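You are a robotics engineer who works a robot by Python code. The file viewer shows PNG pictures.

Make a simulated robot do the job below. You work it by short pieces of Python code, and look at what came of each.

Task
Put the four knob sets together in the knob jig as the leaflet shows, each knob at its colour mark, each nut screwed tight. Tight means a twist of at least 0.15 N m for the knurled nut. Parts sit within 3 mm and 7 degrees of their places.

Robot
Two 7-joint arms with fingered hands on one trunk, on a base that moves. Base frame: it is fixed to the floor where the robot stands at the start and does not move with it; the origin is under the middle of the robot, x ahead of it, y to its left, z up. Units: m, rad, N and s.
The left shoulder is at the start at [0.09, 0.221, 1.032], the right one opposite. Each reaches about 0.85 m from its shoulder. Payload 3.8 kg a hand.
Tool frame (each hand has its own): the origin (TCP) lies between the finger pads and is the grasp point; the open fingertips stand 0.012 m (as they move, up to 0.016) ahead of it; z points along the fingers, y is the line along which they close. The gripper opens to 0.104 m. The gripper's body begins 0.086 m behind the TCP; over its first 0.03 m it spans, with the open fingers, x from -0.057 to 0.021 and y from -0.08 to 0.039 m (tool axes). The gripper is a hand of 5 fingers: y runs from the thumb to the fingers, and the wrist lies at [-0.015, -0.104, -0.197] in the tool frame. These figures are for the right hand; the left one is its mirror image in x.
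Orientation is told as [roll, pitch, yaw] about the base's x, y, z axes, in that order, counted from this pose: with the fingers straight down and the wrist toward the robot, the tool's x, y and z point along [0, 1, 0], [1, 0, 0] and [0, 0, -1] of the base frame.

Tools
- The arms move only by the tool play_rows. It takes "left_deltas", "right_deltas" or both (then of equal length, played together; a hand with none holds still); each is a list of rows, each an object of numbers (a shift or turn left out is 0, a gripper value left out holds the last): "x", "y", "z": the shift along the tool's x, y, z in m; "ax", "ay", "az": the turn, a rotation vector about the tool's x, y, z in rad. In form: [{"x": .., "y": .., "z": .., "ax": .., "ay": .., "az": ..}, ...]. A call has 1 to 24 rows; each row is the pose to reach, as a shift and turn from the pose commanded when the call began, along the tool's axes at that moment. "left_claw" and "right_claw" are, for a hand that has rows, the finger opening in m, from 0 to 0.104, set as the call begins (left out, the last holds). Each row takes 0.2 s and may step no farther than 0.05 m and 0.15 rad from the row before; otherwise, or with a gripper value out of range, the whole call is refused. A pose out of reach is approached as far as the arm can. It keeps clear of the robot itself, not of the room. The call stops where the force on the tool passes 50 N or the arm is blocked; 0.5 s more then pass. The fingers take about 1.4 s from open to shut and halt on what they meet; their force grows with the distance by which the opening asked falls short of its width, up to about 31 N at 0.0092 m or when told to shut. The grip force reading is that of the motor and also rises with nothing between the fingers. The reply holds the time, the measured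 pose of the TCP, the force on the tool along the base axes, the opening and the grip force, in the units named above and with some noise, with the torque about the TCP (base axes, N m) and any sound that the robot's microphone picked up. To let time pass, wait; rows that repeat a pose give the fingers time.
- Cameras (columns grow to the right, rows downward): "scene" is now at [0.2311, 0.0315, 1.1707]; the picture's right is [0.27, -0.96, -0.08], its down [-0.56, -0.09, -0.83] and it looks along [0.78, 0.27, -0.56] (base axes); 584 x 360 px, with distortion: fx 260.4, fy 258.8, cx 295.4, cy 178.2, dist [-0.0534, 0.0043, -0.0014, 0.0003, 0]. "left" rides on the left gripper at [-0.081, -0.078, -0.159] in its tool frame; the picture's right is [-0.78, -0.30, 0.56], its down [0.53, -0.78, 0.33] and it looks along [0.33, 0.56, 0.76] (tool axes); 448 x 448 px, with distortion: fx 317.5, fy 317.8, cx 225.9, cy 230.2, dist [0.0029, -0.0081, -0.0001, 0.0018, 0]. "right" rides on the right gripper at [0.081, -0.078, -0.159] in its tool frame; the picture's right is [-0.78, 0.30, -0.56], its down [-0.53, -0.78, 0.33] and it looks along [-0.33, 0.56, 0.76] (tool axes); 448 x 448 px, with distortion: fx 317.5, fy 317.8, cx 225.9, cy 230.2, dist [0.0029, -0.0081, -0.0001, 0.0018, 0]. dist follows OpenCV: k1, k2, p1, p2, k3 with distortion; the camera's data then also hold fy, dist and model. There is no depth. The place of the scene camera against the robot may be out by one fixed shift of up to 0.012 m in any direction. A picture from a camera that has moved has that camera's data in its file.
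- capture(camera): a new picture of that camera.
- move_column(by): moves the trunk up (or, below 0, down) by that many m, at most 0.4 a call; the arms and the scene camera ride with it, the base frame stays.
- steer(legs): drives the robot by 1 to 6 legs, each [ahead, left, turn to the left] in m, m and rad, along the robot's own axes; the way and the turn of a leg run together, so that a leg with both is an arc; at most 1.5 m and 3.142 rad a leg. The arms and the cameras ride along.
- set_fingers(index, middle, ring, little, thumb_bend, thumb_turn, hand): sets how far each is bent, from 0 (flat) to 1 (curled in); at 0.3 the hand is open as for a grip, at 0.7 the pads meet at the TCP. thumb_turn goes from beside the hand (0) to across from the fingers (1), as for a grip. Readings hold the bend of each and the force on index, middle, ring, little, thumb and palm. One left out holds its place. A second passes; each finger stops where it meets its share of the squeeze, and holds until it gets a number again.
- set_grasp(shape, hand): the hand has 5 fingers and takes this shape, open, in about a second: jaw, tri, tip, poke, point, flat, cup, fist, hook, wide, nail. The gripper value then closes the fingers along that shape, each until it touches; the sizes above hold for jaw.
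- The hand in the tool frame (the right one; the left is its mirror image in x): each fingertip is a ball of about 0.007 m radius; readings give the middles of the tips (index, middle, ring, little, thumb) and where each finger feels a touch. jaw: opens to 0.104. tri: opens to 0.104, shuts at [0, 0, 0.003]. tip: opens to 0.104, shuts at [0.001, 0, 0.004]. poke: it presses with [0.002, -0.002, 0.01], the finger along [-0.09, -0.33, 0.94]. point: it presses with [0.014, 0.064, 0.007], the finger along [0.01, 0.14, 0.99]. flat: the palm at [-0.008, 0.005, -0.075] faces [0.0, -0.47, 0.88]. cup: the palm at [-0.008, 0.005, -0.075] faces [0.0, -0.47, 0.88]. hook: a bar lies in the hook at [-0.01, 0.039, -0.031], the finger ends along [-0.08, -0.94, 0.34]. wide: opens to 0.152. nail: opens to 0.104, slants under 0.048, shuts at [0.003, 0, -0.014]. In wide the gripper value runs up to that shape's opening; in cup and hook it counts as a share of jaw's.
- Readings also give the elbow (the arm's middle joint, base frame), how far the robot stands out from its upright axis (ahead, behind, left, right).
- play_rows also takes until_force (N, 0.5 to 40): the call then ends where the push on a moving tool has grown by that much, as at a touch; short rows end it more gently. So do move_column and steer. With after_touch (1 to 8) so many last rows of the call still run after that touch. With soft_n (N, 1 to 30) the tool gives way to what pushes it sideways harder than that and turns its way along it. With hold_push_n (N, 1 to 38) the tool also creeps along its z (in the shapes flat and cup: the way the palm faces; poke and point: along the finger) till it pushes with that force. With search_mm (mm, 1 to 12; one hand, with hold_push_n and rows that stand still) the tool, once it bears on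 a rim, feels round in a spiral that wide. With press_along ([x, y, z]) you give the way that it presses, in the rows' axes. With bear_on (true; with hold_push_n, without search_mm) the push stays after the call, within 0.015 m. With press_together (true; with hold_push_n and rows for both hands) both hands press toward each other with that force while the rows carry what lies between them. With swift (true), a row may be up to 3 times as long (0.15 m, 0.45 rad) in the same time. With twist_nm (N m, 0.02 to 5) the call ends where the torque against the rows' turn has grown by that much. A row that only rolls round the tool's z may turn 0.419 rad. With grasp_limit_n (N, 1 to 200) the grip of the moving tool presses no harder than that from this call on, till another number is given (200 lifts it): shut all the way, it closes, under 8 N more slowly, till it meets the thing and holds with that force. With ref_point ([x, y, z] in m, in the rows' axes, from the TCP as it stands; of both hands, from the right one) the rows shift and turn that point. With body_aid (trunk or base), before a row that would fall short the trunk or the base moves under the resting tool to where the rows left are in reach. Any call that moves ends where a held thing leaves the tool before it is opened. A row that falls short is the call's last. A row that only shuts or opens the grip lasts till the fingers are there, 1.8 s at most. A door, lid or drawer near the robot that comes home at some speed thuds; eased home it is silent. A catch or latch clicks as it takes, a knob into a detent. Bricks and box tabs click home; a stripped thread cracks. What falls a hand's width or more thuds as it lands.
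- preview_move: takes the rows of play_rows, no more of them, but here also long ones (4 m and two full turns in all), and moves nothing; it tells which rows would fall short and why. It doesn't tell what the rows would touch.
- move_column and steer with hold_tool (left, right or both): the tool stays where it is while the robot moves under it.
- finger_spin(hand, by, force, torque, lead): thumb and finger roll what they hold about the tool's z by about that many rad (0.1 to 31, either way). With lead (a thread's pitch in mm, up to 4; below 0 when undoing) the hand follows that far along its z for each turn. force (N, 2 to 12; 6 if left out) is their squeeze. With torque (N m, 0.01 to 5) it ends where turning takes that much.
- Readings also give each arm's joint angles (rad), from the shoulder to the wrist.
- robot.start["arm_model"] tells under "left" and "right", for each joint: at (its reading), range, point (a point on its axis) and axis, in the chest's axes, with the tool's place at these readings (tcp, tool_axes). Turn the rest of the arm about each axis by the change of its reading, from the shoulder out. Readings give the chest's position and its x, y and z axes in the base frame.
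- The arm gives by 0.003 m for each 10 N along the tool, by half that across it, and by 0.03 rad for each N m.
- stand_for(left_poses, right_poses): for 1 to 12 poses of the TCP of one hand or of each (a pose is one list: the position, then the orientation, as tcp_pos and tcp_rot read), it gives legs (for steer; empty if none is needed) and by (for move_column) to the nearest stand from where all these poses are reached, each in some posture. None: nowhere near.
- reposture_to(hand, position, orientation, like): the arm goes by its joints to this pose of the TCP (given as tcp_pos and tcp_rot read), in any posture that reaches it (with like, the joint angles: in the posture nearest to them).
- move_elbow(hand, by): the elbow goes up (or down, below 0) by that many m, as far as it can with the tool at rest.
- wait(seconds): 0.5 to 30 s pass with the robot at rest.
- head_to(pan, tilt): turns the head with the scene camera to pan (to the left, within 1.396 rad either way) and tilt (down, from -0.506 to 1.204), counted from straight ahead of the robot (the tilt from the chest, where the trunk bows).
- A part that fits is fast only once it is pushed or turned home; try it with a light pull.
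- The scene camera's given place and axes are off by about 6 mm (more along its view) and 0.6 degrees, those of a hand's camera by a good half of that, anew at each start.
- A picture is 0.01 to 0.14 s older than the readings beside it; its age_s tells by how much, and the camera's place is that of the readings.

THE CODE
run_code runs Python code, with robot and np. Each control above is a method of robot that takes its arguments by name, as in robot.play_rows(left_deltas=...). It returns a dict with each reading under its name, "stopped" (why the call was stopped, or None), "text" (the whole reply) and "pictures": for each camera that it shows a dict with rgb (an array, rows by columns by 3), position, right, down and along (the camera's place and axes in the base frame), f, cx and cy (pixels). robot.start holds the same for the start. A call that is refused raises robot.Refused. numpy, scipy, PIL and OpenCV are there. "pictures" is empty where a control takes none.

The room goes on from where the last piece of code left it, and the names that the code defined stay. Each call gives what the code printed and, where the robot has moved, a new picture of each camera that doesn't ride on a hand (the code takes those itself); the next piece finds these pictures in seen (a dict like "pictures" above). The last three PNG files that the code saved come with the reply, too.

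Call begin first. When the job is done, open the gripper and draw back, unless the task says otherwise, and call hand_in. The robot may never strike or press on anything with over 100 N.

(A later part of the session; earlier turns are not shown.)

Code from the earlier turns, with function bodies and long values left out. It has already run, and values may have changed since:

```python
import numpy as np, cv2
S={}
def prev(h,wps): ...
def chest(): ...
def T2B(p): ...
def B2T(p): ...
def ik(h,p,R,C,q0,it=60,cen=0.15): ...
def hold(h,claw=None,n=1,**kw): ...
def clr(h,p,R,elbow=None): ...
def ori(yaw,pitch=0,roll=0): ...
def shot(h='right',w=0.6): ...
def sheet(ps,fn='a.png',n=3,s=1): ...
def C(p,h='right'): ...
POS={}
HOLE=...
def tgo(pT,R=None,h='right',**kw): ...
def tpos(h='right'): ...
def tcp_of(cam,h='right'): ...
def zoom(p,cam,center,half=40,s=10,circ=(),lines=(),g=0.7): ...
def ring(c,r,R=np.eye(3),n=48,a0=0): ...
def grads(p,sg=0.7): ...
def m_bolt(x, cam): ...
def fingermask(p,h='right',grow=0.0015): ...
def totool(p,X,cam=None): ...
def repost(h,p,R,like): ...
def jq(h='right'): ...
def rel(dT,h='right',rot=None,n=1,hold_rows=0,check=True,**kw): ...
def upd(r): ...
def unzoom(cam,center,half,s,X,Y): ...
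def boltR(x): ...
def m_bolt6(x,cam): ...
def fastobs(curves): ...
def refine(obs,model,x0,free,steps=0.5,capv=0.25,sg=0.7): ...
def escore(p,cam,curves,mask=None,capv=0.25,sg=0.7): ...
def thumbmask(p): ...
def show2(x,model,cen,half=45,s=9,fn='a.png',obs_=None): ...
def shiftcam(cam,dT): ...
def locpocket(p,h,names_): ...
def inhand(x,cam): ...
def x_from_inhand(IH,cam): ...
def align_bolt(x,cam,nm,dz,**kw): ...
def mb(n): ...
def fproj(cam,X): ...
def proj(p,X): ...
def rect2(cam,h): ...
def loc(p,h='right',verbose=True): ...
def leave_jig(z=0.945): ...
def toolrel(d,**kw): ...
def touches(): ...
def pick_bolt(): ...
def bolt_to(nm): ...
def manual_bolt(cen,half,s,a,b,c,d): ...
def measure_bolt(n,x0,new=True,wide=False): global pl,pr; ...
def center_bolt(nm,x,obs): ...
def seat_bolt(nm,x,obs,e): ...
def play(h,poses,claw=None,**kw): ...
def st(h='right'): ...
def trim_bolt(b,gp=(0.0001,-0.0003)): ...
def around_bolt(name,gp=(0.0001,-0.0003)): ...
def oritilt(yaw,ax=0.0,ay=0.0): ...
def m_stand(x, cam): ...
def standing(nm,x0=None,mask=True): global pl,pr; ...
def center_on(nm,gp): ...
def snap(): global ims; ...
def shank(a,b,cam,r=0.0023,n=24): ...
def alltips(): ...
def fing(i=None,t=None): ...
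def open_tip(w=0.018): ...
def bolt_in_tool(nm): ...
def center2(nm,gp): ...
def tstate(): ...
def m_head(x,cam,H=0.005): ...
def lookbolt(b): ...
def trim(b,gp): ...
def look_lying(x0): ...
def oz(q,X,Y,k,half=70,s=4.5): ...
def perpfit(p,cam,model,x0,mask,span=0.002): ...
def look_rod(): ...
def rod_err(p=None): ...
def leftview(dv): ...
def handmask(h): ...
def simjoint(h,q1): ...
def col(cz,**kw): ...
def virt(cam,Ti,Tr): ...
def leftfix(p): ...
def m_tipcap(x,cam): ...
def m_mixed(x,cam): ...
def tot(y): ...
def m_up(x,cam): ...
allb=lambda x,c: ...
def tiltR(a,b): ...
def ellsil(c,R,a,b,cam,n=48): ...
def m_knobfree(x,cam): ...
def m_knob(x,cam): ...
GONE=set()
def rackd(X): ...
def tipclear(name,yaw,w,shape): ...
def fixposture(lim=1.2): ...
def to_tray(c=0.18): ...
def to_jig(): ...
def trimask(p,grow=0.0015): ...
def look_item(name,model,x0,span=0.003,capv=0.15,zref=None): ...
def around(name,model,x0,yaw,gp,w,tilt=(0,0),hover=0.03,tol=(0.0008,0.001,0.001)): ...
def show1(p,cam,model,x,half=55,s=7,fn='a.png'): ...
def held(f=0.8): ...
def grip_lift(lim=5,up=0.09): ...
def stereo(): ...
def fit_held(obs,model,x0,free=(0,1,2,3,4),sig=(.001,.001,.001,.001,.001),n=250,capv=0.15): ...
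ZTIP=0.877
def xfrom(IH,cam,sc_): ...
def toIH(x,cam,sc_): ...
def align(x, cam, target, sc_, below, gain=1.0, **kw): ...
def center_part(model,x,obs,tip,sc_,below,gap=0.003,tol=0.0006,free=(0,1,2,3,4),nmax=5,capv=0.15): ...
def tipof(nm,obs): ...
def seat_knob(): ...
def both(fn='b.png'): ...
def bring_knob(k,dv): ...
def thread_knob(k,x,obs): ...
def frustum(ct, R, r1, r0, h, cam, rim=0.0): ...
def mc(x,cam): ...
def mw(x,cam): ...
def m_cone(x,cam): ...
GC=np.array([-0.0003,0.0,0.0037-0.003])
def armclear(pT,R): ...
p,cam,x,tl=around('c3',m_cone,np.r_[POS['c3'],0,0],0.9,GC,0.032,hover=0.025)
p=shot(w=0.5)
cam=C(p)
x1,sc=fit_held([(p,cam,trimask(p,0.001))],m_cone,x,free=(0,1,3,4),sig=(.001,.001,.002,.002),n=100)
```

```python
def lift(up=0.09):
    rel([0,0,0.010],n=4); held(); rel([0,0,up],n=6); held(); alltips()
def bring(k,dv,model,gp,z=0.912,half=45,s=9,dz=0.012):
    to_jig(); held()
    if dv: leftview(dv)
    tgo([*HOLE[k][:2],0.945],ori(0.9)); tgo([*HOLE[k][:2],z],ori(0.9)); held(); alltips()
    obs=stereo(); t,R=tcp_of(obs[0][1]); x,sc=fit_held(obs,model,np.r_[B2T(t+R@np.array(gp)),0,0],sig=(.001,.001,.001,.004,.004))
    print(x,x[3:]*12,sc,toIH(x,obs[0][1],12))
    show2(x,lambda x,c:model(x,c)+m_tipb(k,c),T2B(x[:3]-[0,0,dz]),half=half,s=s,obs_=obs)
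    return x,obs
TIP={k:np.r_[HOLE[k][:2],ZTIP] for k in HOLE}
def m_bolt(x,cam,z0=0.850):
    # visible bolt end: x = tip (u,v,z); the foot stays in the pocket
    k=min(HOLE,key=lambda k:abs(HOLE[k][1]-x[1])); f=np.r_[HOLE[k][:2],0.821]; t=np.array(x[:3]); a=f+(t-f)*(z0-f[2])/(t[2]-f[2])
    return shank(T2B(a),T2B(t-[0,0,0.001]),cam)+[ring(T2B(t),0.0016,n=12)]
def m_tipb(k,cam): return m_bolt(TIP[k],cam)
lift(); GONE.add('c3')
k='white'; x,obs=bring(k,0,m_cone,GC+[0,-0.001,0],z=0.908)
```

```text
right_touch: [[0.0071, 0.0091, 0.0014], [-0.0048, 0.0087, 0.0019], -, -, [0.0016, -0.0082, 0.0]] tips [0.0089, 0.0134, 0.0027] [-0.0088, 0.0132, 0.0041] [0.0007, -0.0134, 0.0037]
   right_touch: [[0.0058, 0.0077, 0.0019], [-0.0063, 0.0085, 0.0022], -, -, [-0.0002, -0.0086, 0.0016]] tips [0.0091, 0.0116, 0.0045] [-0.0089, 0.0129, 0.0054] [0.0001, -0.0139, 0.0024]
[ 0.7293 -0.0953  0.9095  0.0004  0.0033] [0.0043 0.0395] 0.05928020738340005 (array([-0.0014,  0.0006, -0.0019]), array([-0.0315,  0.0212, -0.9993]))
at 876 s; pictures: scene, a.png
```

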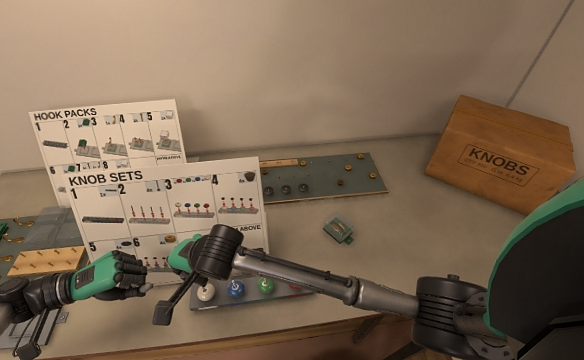

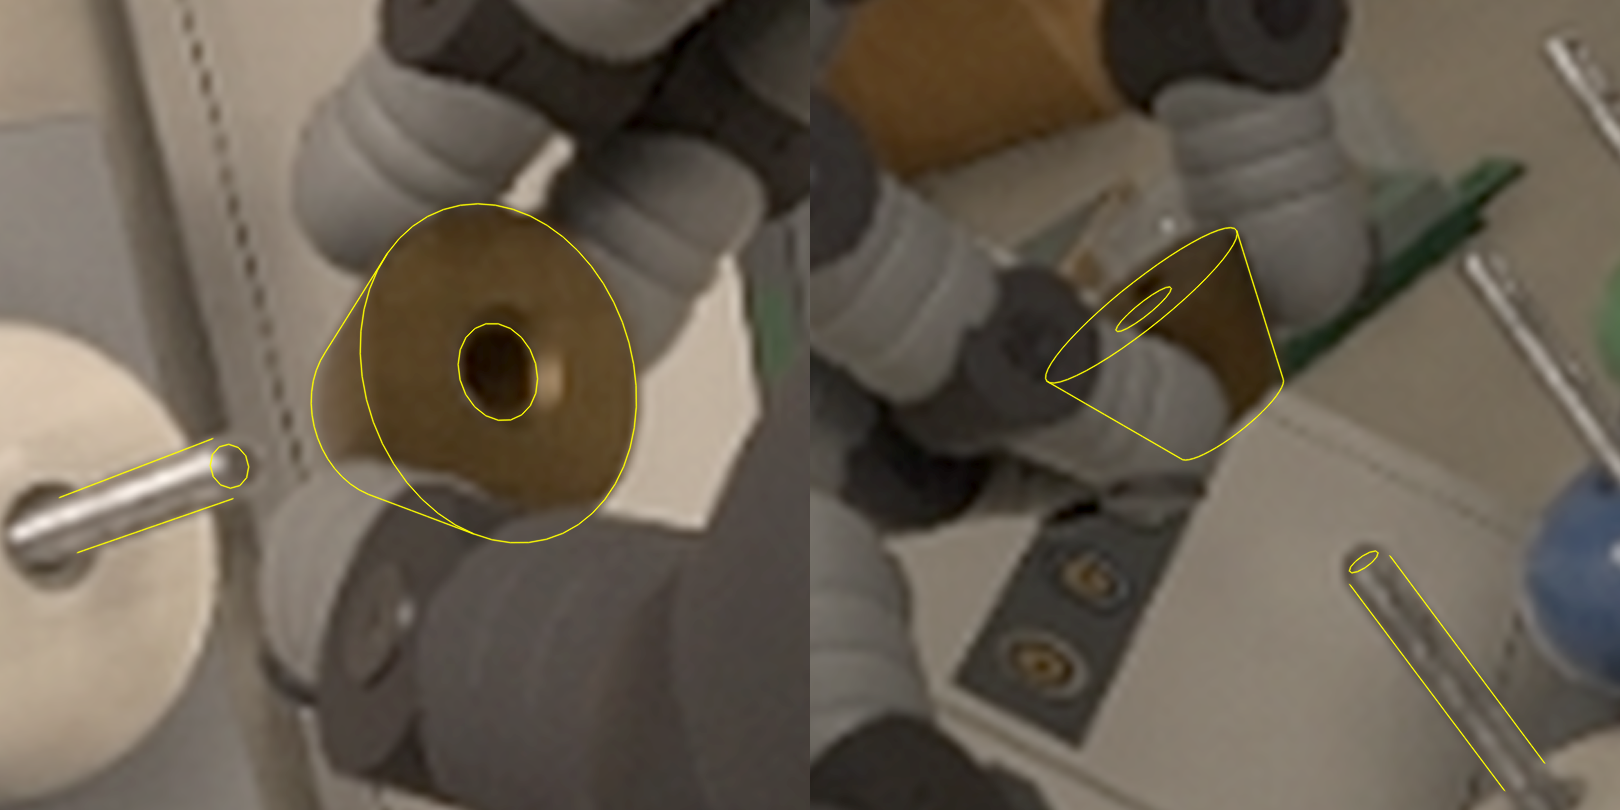

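```python
def thread_part(k,model,x,obs,below,depth,half=50,s=8,dz=0.012,tol=0.0005,gap=0.003):
    x,obs,e=center_part(model,x,obs,TIP[k],12,below,tol=tol,gap=gap)
    d=np.array([-e[0],-e[1],-e[2]-depth])
    r=rel(d,n=10,until_force=2.5); print(r['stopped'],tpos(),S['right_force'])
    obs=stereo(); x2,sc=fit_held(obs,model,x+np.r_[d,0,0],sig=(.0005,.0005,.0005,.001,.001),n=80); print(x2,x2[3:]*12,toIH(x2,obs[0][1],12))
    show2(x2,lambda x,c:model(x,c)+m_tipb(k,c),T2B(x2[:3]-[0,0,dz]),half=half,s=s,obs_=obs)
    return x2,obs
x,obs=thread_part(k,m_cone,x,obs,0.0138,0.009)
```

```text
mouth - tip mm [-0.1 -0.1  4.7] tilt [-0.003 -0.059] sc 0.057 in tool [-0.8 -0.3 -3.1]
mouth - tip mm [-0.3  0.5  3.2] tilt [ 0.009 -0.005] sc 0.056 in tool [-1.   0.1 -2.8]
None [ 0.7262 -0.0954  0.8786] [-0.1, 0.5, 0.4]
[ 0.7276 -0.0957  0.8817 -0.0024  0.001 ] [-0.0284  0.0118] (array([-0.0012,  0.0003, -0.0026]), array([-0.0026,  0.0348, -0.9994]))
at 882 s; pictures: scene, a.png
```

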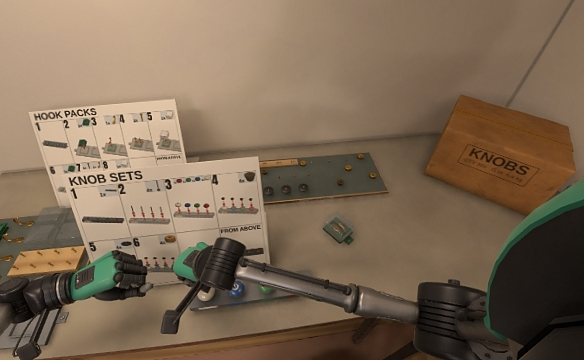

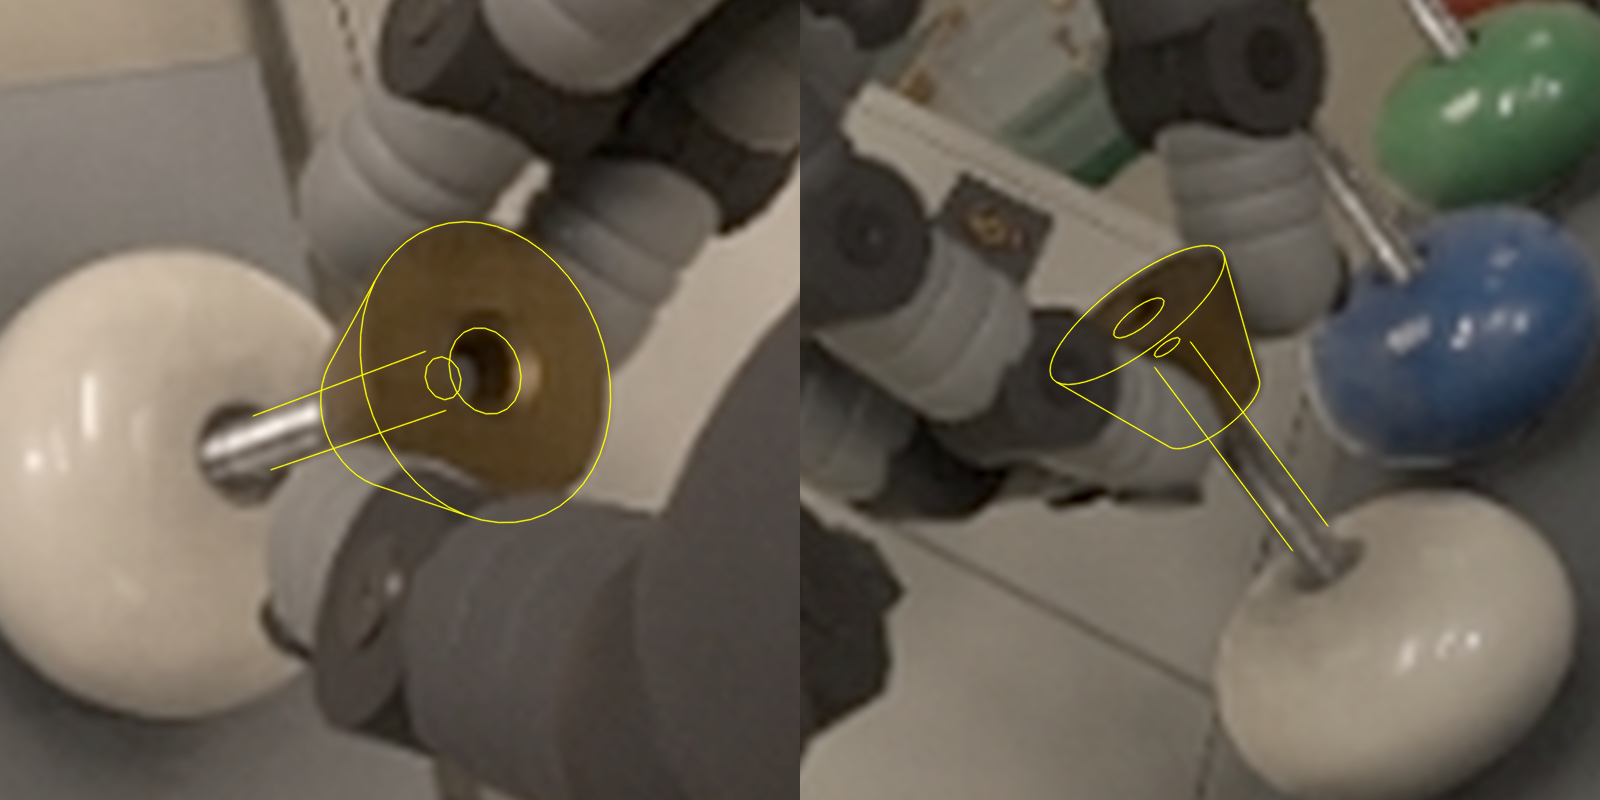

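```python
def seat(x,ztop,w,extra=0.0005):
    r=rel([0,0,ztop-x[2]-extra],n=14,until_force=2.5); print(r['stopped'],tpos(),S['right_force'],S['right_finger forces'])
    hold('right',w,grasp_limit_n=200); hold('right',n=2); print(S['right_finger forces'],S['right_width'])
    r=rel([0,0,0.912-tpos()[2]],n=8,until_force=4); print(r['stopped'],tpos())
seat(x,0.861,0.032)
obs=stereo(); xs,sc=fit_held(obs,m_cone,np.r_[HOLE[k][:2],0.861,0,0],n=100); print(xs,xs[3:]*12,sc)
show2(xs,lambda x,c:m_cone(x,c),T2B(xs[:3]-[0,0,0.01]),half=55,s=8)
```

```text
None [ 0.7271 -0.0954  0.8596] [0.8, 0.3, -0.3] [2.0, 2.0, 0.1, 0.1, 3.2, 0.1]
[0.1, 0.1, 0.0, 0.0, 0.0, 0.1] 0.0299
None [ 0.7272 -0.0966  0.9087]
[ 0.7271 -0.0951  0.8599  0.0028 -0.0015] [ 0.0338 -0.0176] 0.11538884029540175
at 890 s; pictures: scene, a.png
```

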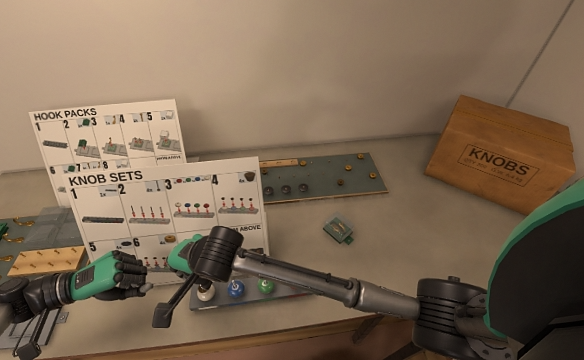

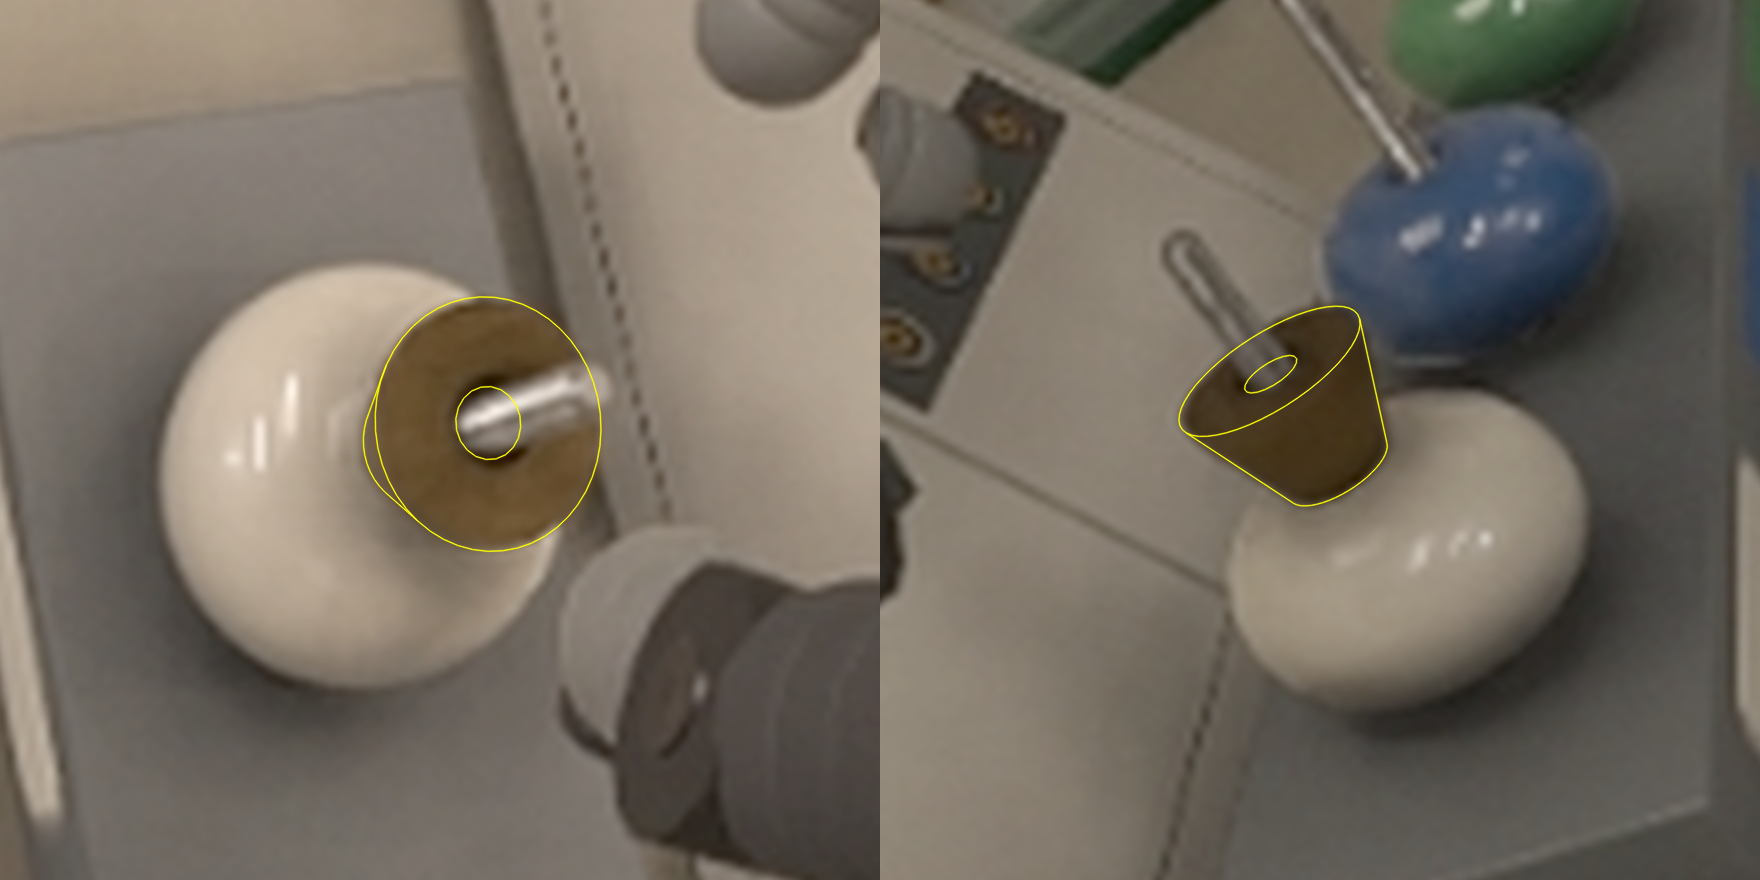

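```python
def close_check(model,x,lim=4,half=55):
    hold('right',0.0,n=1,grasp_limit_n=lim); hold('right',n=2); print(S['right_finger forces'],S['right_width'],S['right_force']); alltips()
    p=shot(w=0.5); cam=C(p); x1,sc=fit_held([(p,cam,trimask(p,0.001))],model,x,free=(0,1,3,4),sig=(.001,.001,.002,.002),n=100); print(x1,x1[3:]*12,sc)
    show1(p,cam,model,x1,half=half,s=8,fn='c.png'); f=S['right_finger forces']
    if min(f[0],f[1])<0.4 or f[4]<1.5 or np.abs(x1[3:]*12).max()>0.2: raise Exception('grip uneven')
    return x1
leave_jig(); to_tray()
p,cam,x,tl=around('c4',m_cone,np.r_[POS['c4'],0,0],0.9,GC,0.032,hover=0.025)
x1=close_check(m_cone,x); lift(); GONE.add('c4')
k='blue'; x,obs=bring(k,0,m_cone,GC+[0,0,-0.002],z=0.906)
```

```text
clear (0.223, np.float64(0.159), np.float64(0.036)) [0.646, 1.131, -0.222, 1.485, 1.501, -1.239, -0.602]
c4 [ 1.0339 -0.4986  0.8255] sc 0.108 in tool [-0.4 -0.1 25. ]
c4 [ 1.0353 -0.4977  0.8255] sc 0.125 in tool [0.4 0.1 1.2]
F 0.0,0.1 - tips [0.0102, 0.0229, 0.0036] [-0.0003, -0.0252, 0.003] [-0.02, 0.23, 0.4]
[1.9, 0.6, 0.0, 0.1, 2.2, 0.1] 0.0084 [0.7, 0.7, 0.1]
   right_touch: [[0.0071, 0.0074, 0.0027], [-0.0036, 0.0056, 0.0002], -, -, [0.0005, -0.0079, 0.0012]] tips [0.0074, 0.0122, 0.0033] [-0.0077, 0.0082, 0.0033] [-0.0004, -0.0131, 0.003]
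[ 1.0387 -0.4949  0.8255  0.0002 -0.0036] [ 0.0027 -0.043 ] 0.037224521378267636
   right_touch: [[0.0062, 0.0068, 0.0022], [-0.0032, 0.0047, 0.0008], -, -, [0.0021, -0.0078, 0.0013]] tips [0.0074, 0.0122, 0.0033] [-0.0077, 0.0082, 0.0033] [0.001, -0.0132, 0.0027]
   right_touch: [[0.0081, 0.0071, 0.0004], [-0.004, 0.0042, 0.002], -, -, [0.0025, -0.0072, 0.0003]] tips [0.0088, 0.0117, 0.0041] [-0.0084, 0.0065, 0.0022] [0.0, -0.012, 0.0032]
[ 0.7267 -0.1616  0.9096  0.0039 -0.0113] [ 0.047  -0.1352] 0.056703493874783996 (array([ 0.0021,  0.0022, -0.0039]), array([ 0.0762, -0.1206, -0.9898]))
at 921 s; pictures: scene, c.png, a.png
```

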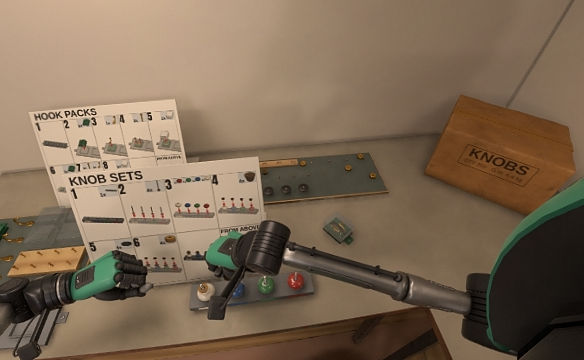

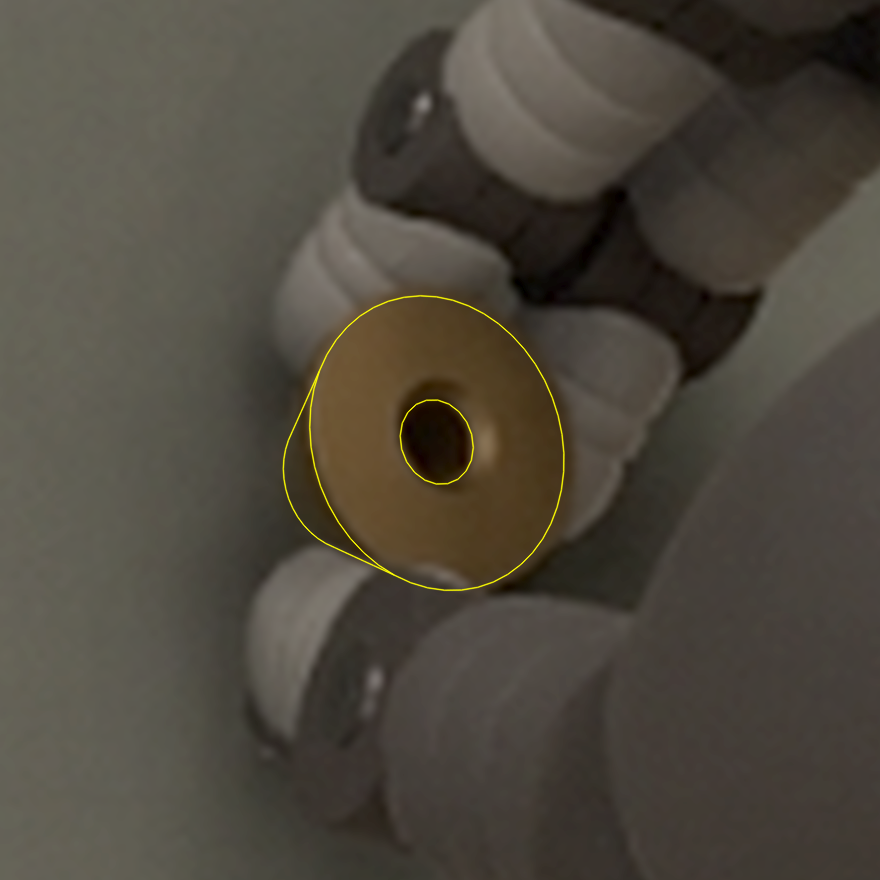

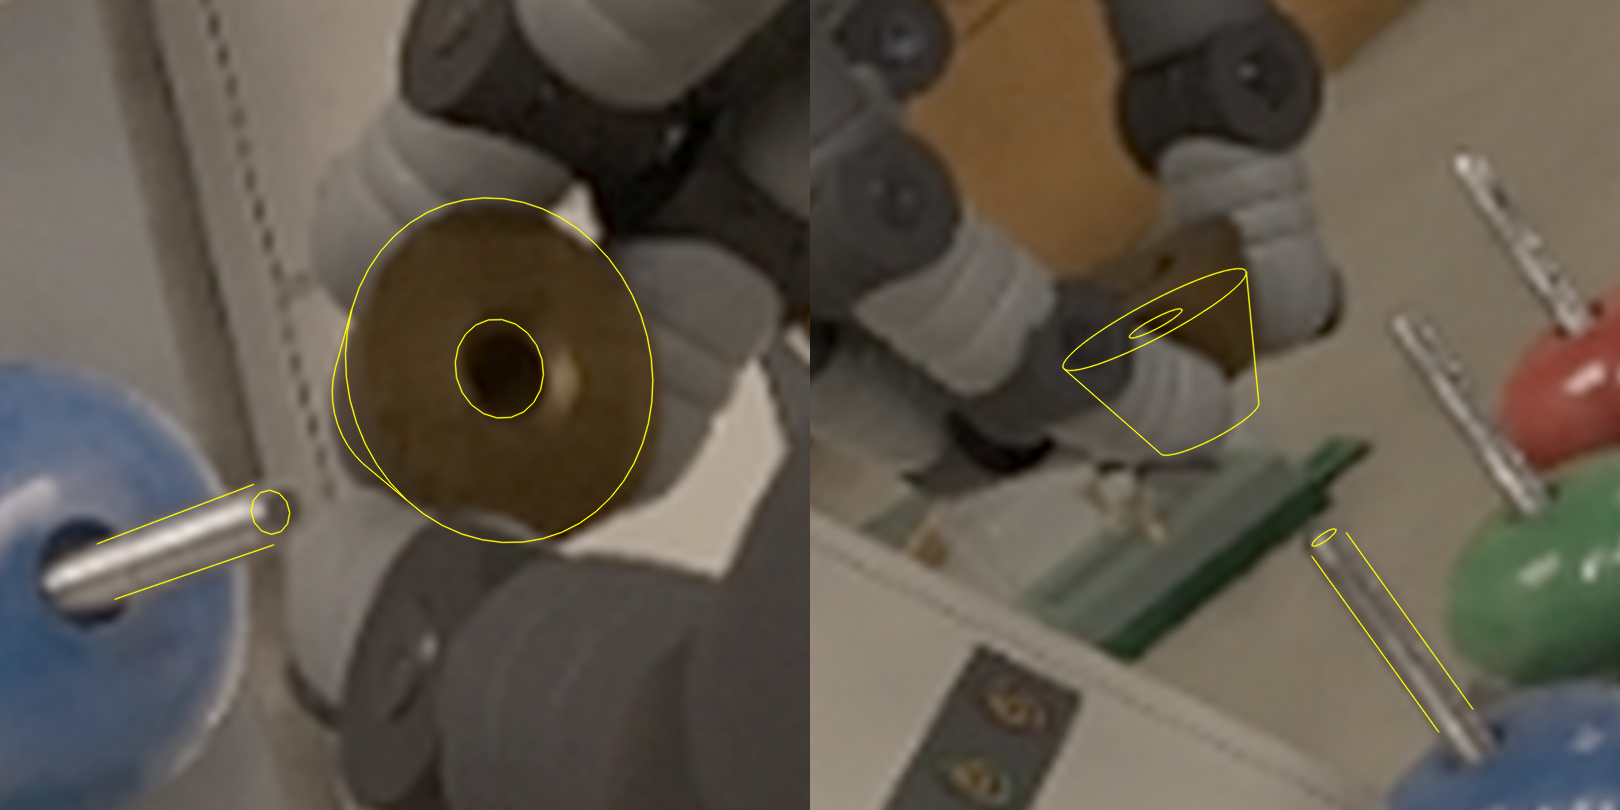

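```python
t,R=tcp_of(obs[0][1]); res=[]
for dz in (-0.006,-0.008,-0.010):
    xx,sc=fit_held(obs,m_cone,np.r_[B2T(t+R@np.array([0.002,-0.0005,dz])),0,0],sig=(.001,.001,.001,.008,.008),n=400); res.append((sc,xx)); print(xx,xx[3:]*12,sc,toIH(xx,obs[0][1],12))
x=max(res,key=lambda a:a[0])[1]
print(S['right_finger forces'],S['right_width'])
show2(x,lambda x,c:m_cone(x,c)+m_tipb(k,c),T2B(x[:3]-[0,0,0.008]),half=35,s=12)
sheet([zoom(p,c,T2B(x[:3]-[0,0,0.008]),half=35,s=12,g=0.5) for p,c,m in obs],'b.png',n=2)
```

```text
[ 0.7237 -0.1624  0.9142 -0.0084 -0.0075] [-0.1008 -0.0905] 0.05849378360844938 (array([ 0.0039, -0.0003, -0.0085]), array([ 0.1332,  0.0224, -0.9908]))
[ 0.7223 -0.1641  0.9166  0.0132 -0.0085] [ 0.1585 -0.1021] 0.05885226012375876 (array([ 0.0039, -0.0025, -0.0109]), array([-0.0187, -0.1864, -0.9823]))
[ 0.7219 -0.1622  0.9167  0.0132 -0.0148] [ 0.1589 -0.1776] 0.06412203336651966 (array([ 0.0054, -0.0012, -0.011 ]), array([ 0.0396, -0.2327, -0.9717]))
[2.1, 0.4, 0.1, 0.0, 2.1, 0.1] 0.0094
at 921 s; pictures: a.png, b.png
```

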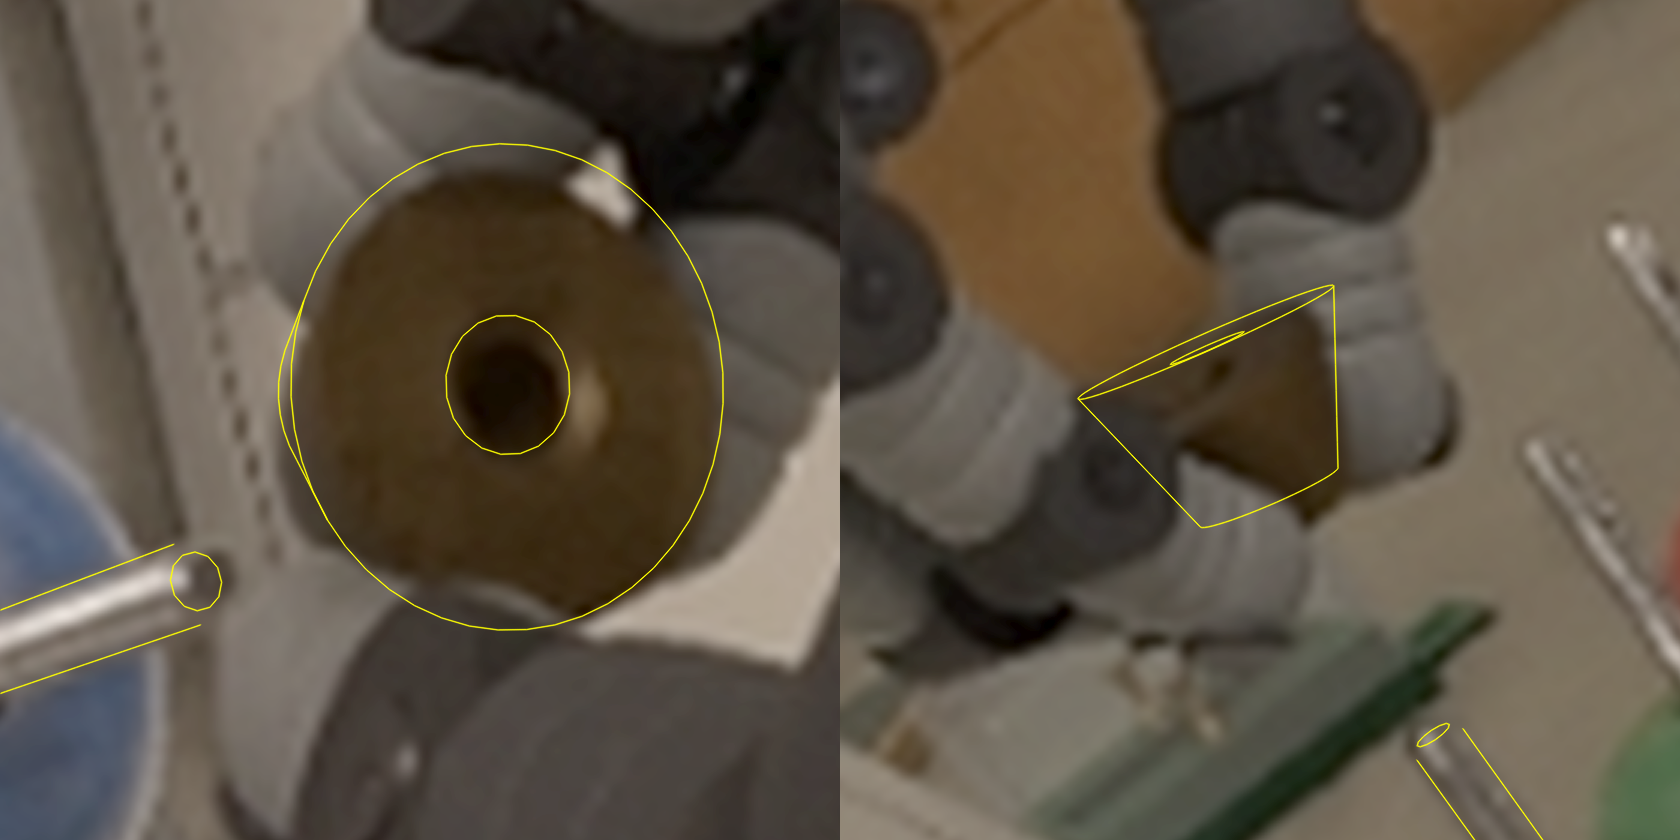

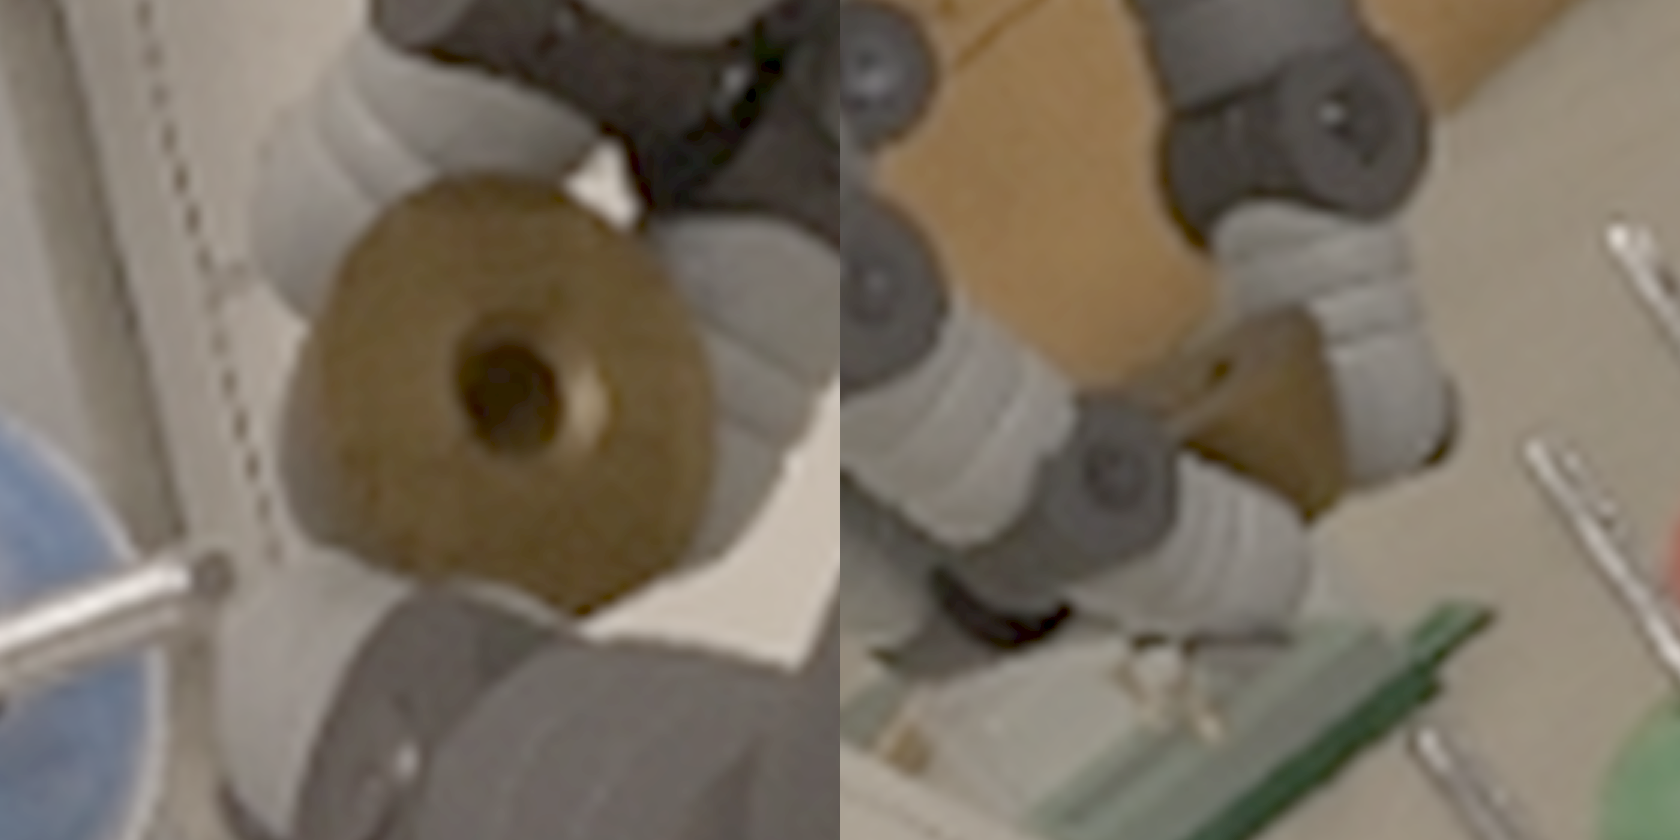

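```python
from scipy.optimize import least_squares
def pcd(uv,L):
    a=L[:-1]; d=L[1:]-a; t=np.clip(((uv-a)*d).sum(1)/((d*d).sum(1)+1e-12),0,1); return np.min(np.linalg.norm(a+d*t[:,None]-uv,axis=1))
def manfit(obs,model,x0,cen,half,s,pts,free=(0,1,2,3,4)):
    # pts: list per view of dict curve index -> [(X,Y)], 'c' -> centre of x
    W=int(2*half*s); free=list(free)
    def F(d):
        y=np.array(x0,float); y[free]+=d*0.001; out=[]
        for vi,((p,c,m),D) in enumerate(zip(obs,pts)):
            cur=[proj(c,L) for L in model(y,c)]
            for ci,Q in D.items():
                for X,Y in Q:
                    uv=np.array(unzoom(c,cen,half,s,X-vi*W,Y))
                    if ci=='c': out+=list(proj(c,T2B(y[:3]))[0]-uv)
                    else: out.append(pcd(uv,cur[ci]))
        return np.array(out)
    r=least_squares(F,np.zeros(len(free)),diff_step=None,x_scale=1.0,method='trf',jac='3-point',loss='soft_l1',f_scale=0.5)
    y=np.array(x0,float); y[free]+=r.x*0.001; return y,np.sqrt(np.mean(r.fun**2))
cen=T2B(x[:3]-[0,0,0.008])
pts=[{0:[(490,172),(560,181),(640,232),(690,310),(715,410),(712,480),(690,555),(318,370),(330,280),(385,205),(328,460)],1:[(281,440),(290,375),(300,515),(320,540)],'c':[(525,392)]},
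     {0:[(1130,378),(1200,340),(1280,308),(1310,318),(1290,355),(1230,400),(1185,428)],1:[(1325,370),(1338,440),(1345,490),(1335,505),(1312,522)],'c':[(1215,368)]}]
xm,rms=manfit(obs,m_cone,np.r_[0.7237,-0.1624,0.9142,0,0],cen,35,12,pts); print(xm,xm[3:]*12,rms,toIH(xm,obs[0][1],12))
show2(xm,m_cone,cen,half=35,s=12)
```

```text
[ 0.7242 -0.1625  0.9142 -0.0039 -0.0057] [-0.0473 -0.0685] 0.4672375394262342 (array([ 0.0034,  0.    , -0.0085]), array([ 0.083 , -0.0057, -0.9965]))
at 921 s; pictures: a.png
```

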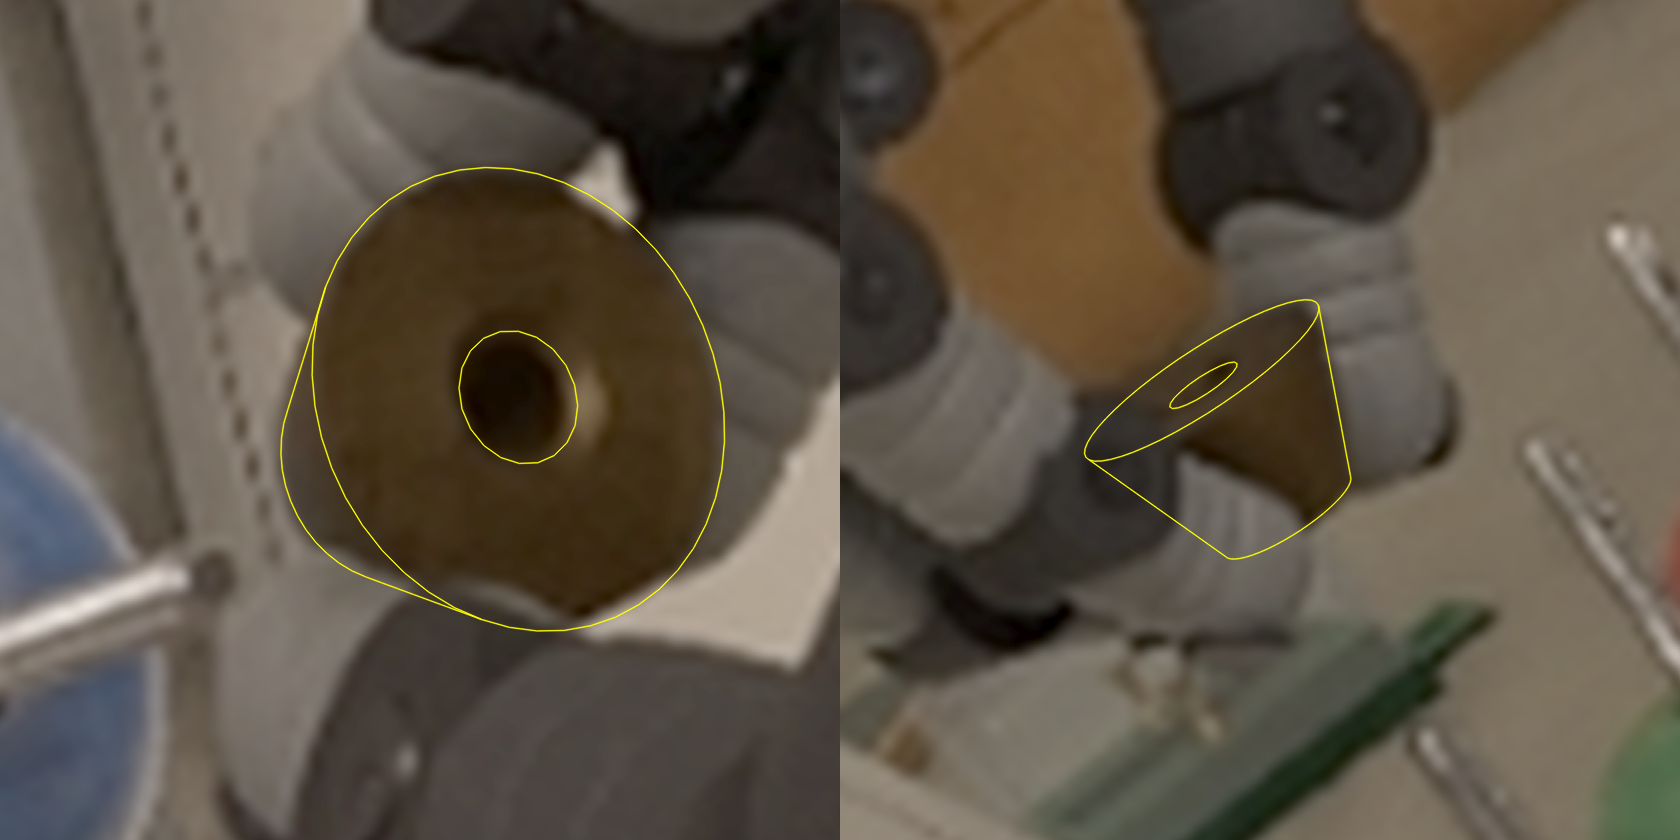

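```python
IH=toIH(xm,obs[0][1],12)
def mouth_err(x,below,k): return B2T(T2B(x[:3])-tiltR(x[3]*12,x[4]*12)[:,2]*below)-TIP[k]
align(xm,obs[0][1],TIP[k]+[0,0,0.010],12,0.0138,gain=1.0,n=4); held()
obs=stereo(); x=xfrom(IH,obs[0][1],12); print(mouth_err(x,0.0138,k),x[3:]*12)
align(x,obs[0][1],TIP[k]+[0,0,0.003],12,0.0138,gain=0.0,n=4); held()
obs=stereo(); x=xfrom(IH,obs[0][1],12); print(mouth_err(x,0.0138,k),x[3:]*12,S['right_finger forces'])
cen=T2B(x[:3]-[0,0,0.008]); show2(x,lambda x,c:m_cone(x,c)+m_tipb(k,c),cen,half=35,s=12)
```

```text
[0.0008 0.     0.0094] [ 0.0039 -0.006 ]
[0.0001 0.0004 0.0032] [ 0.0039 -0.0067] [1.9, 0.4, 0.0, 0.0, 1.9, 0.0]
at 924 s; pictures: scene, a.png
```

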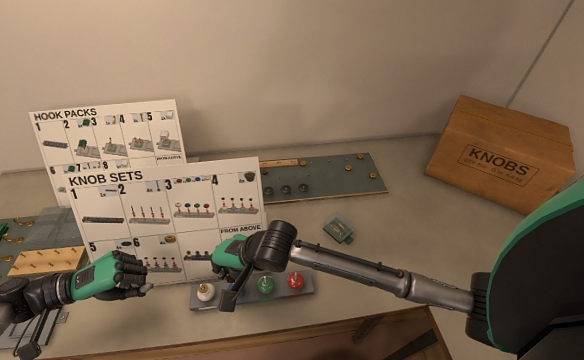

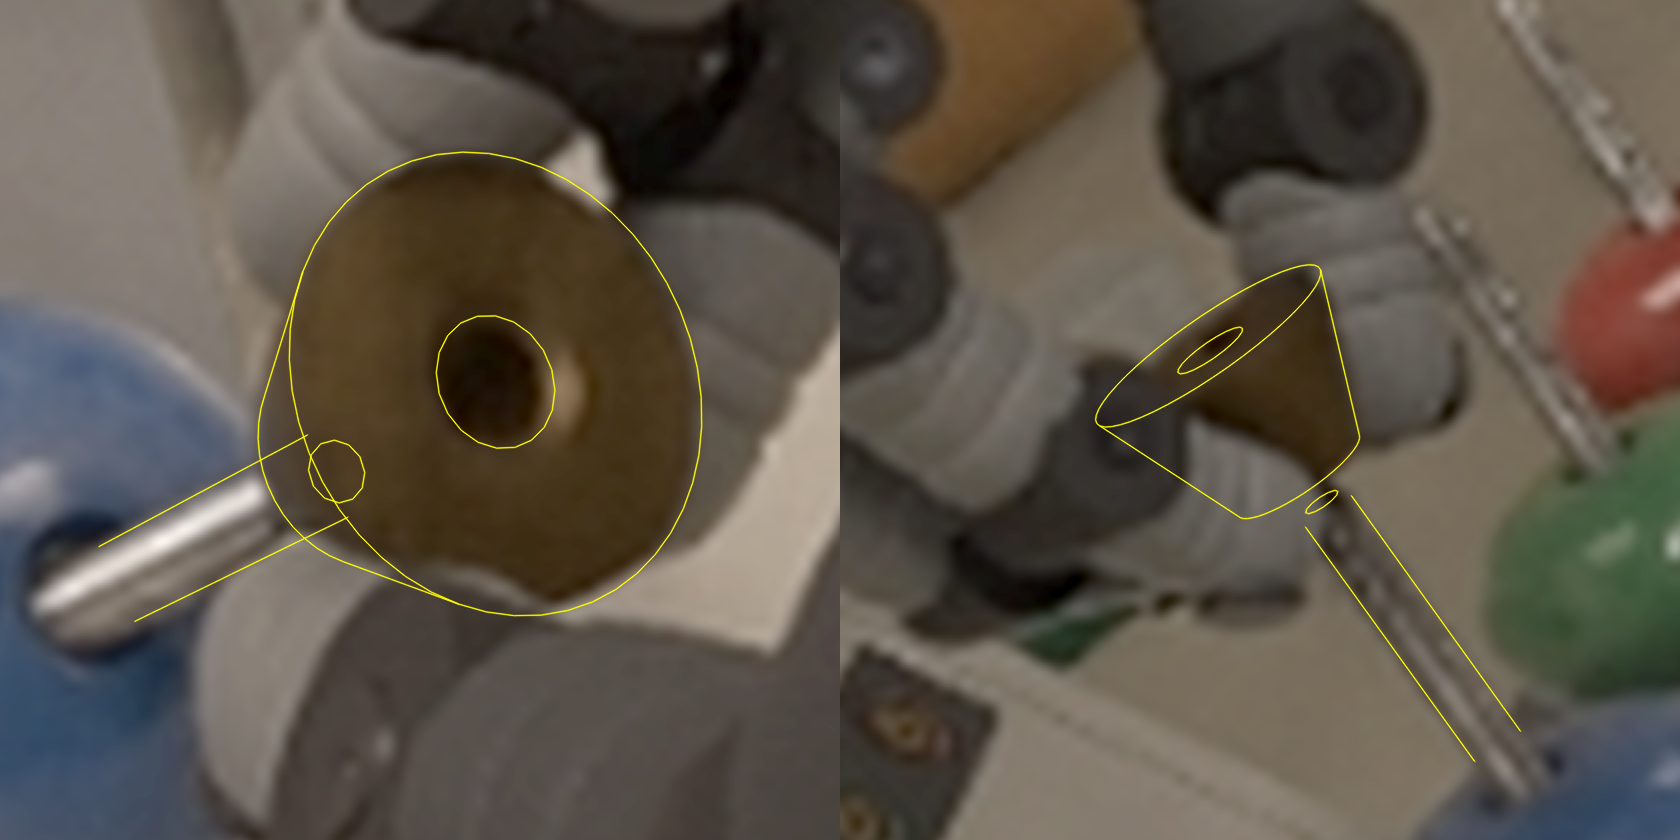

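```python
e=mouth_err(x,0.0138,k)
r=rel([-e[0],-e[1],-0.008],n=8,until_force=2.5); print(r['stopped'],S['right_force'],S['right_finger forces'])
obs=stereo(); x=xfrom(IH,obs[0][1],12); print(mouth_err(x,0.0138,k),x[3:]*12,S['right_finger forces'])
cen=T2B(x[:3]-[0,0,0.008]); show2(x,lambda x,c:m_cone(x,c)+m_tipb(k,c),cen,half=35,s=12)
```

```text
None [-0.4, -0.5, 0.4] [2.1, 0.5, 0.0, 0.0, 2.1, 0.1]
[-0.0003 -0.0002 -0.0049] [ 0.0037 -0.0066] [2.0, 0.4, 0.1, 0.0, 2.1, 0.0]
at 927 s; pictures: scene, a.png
```

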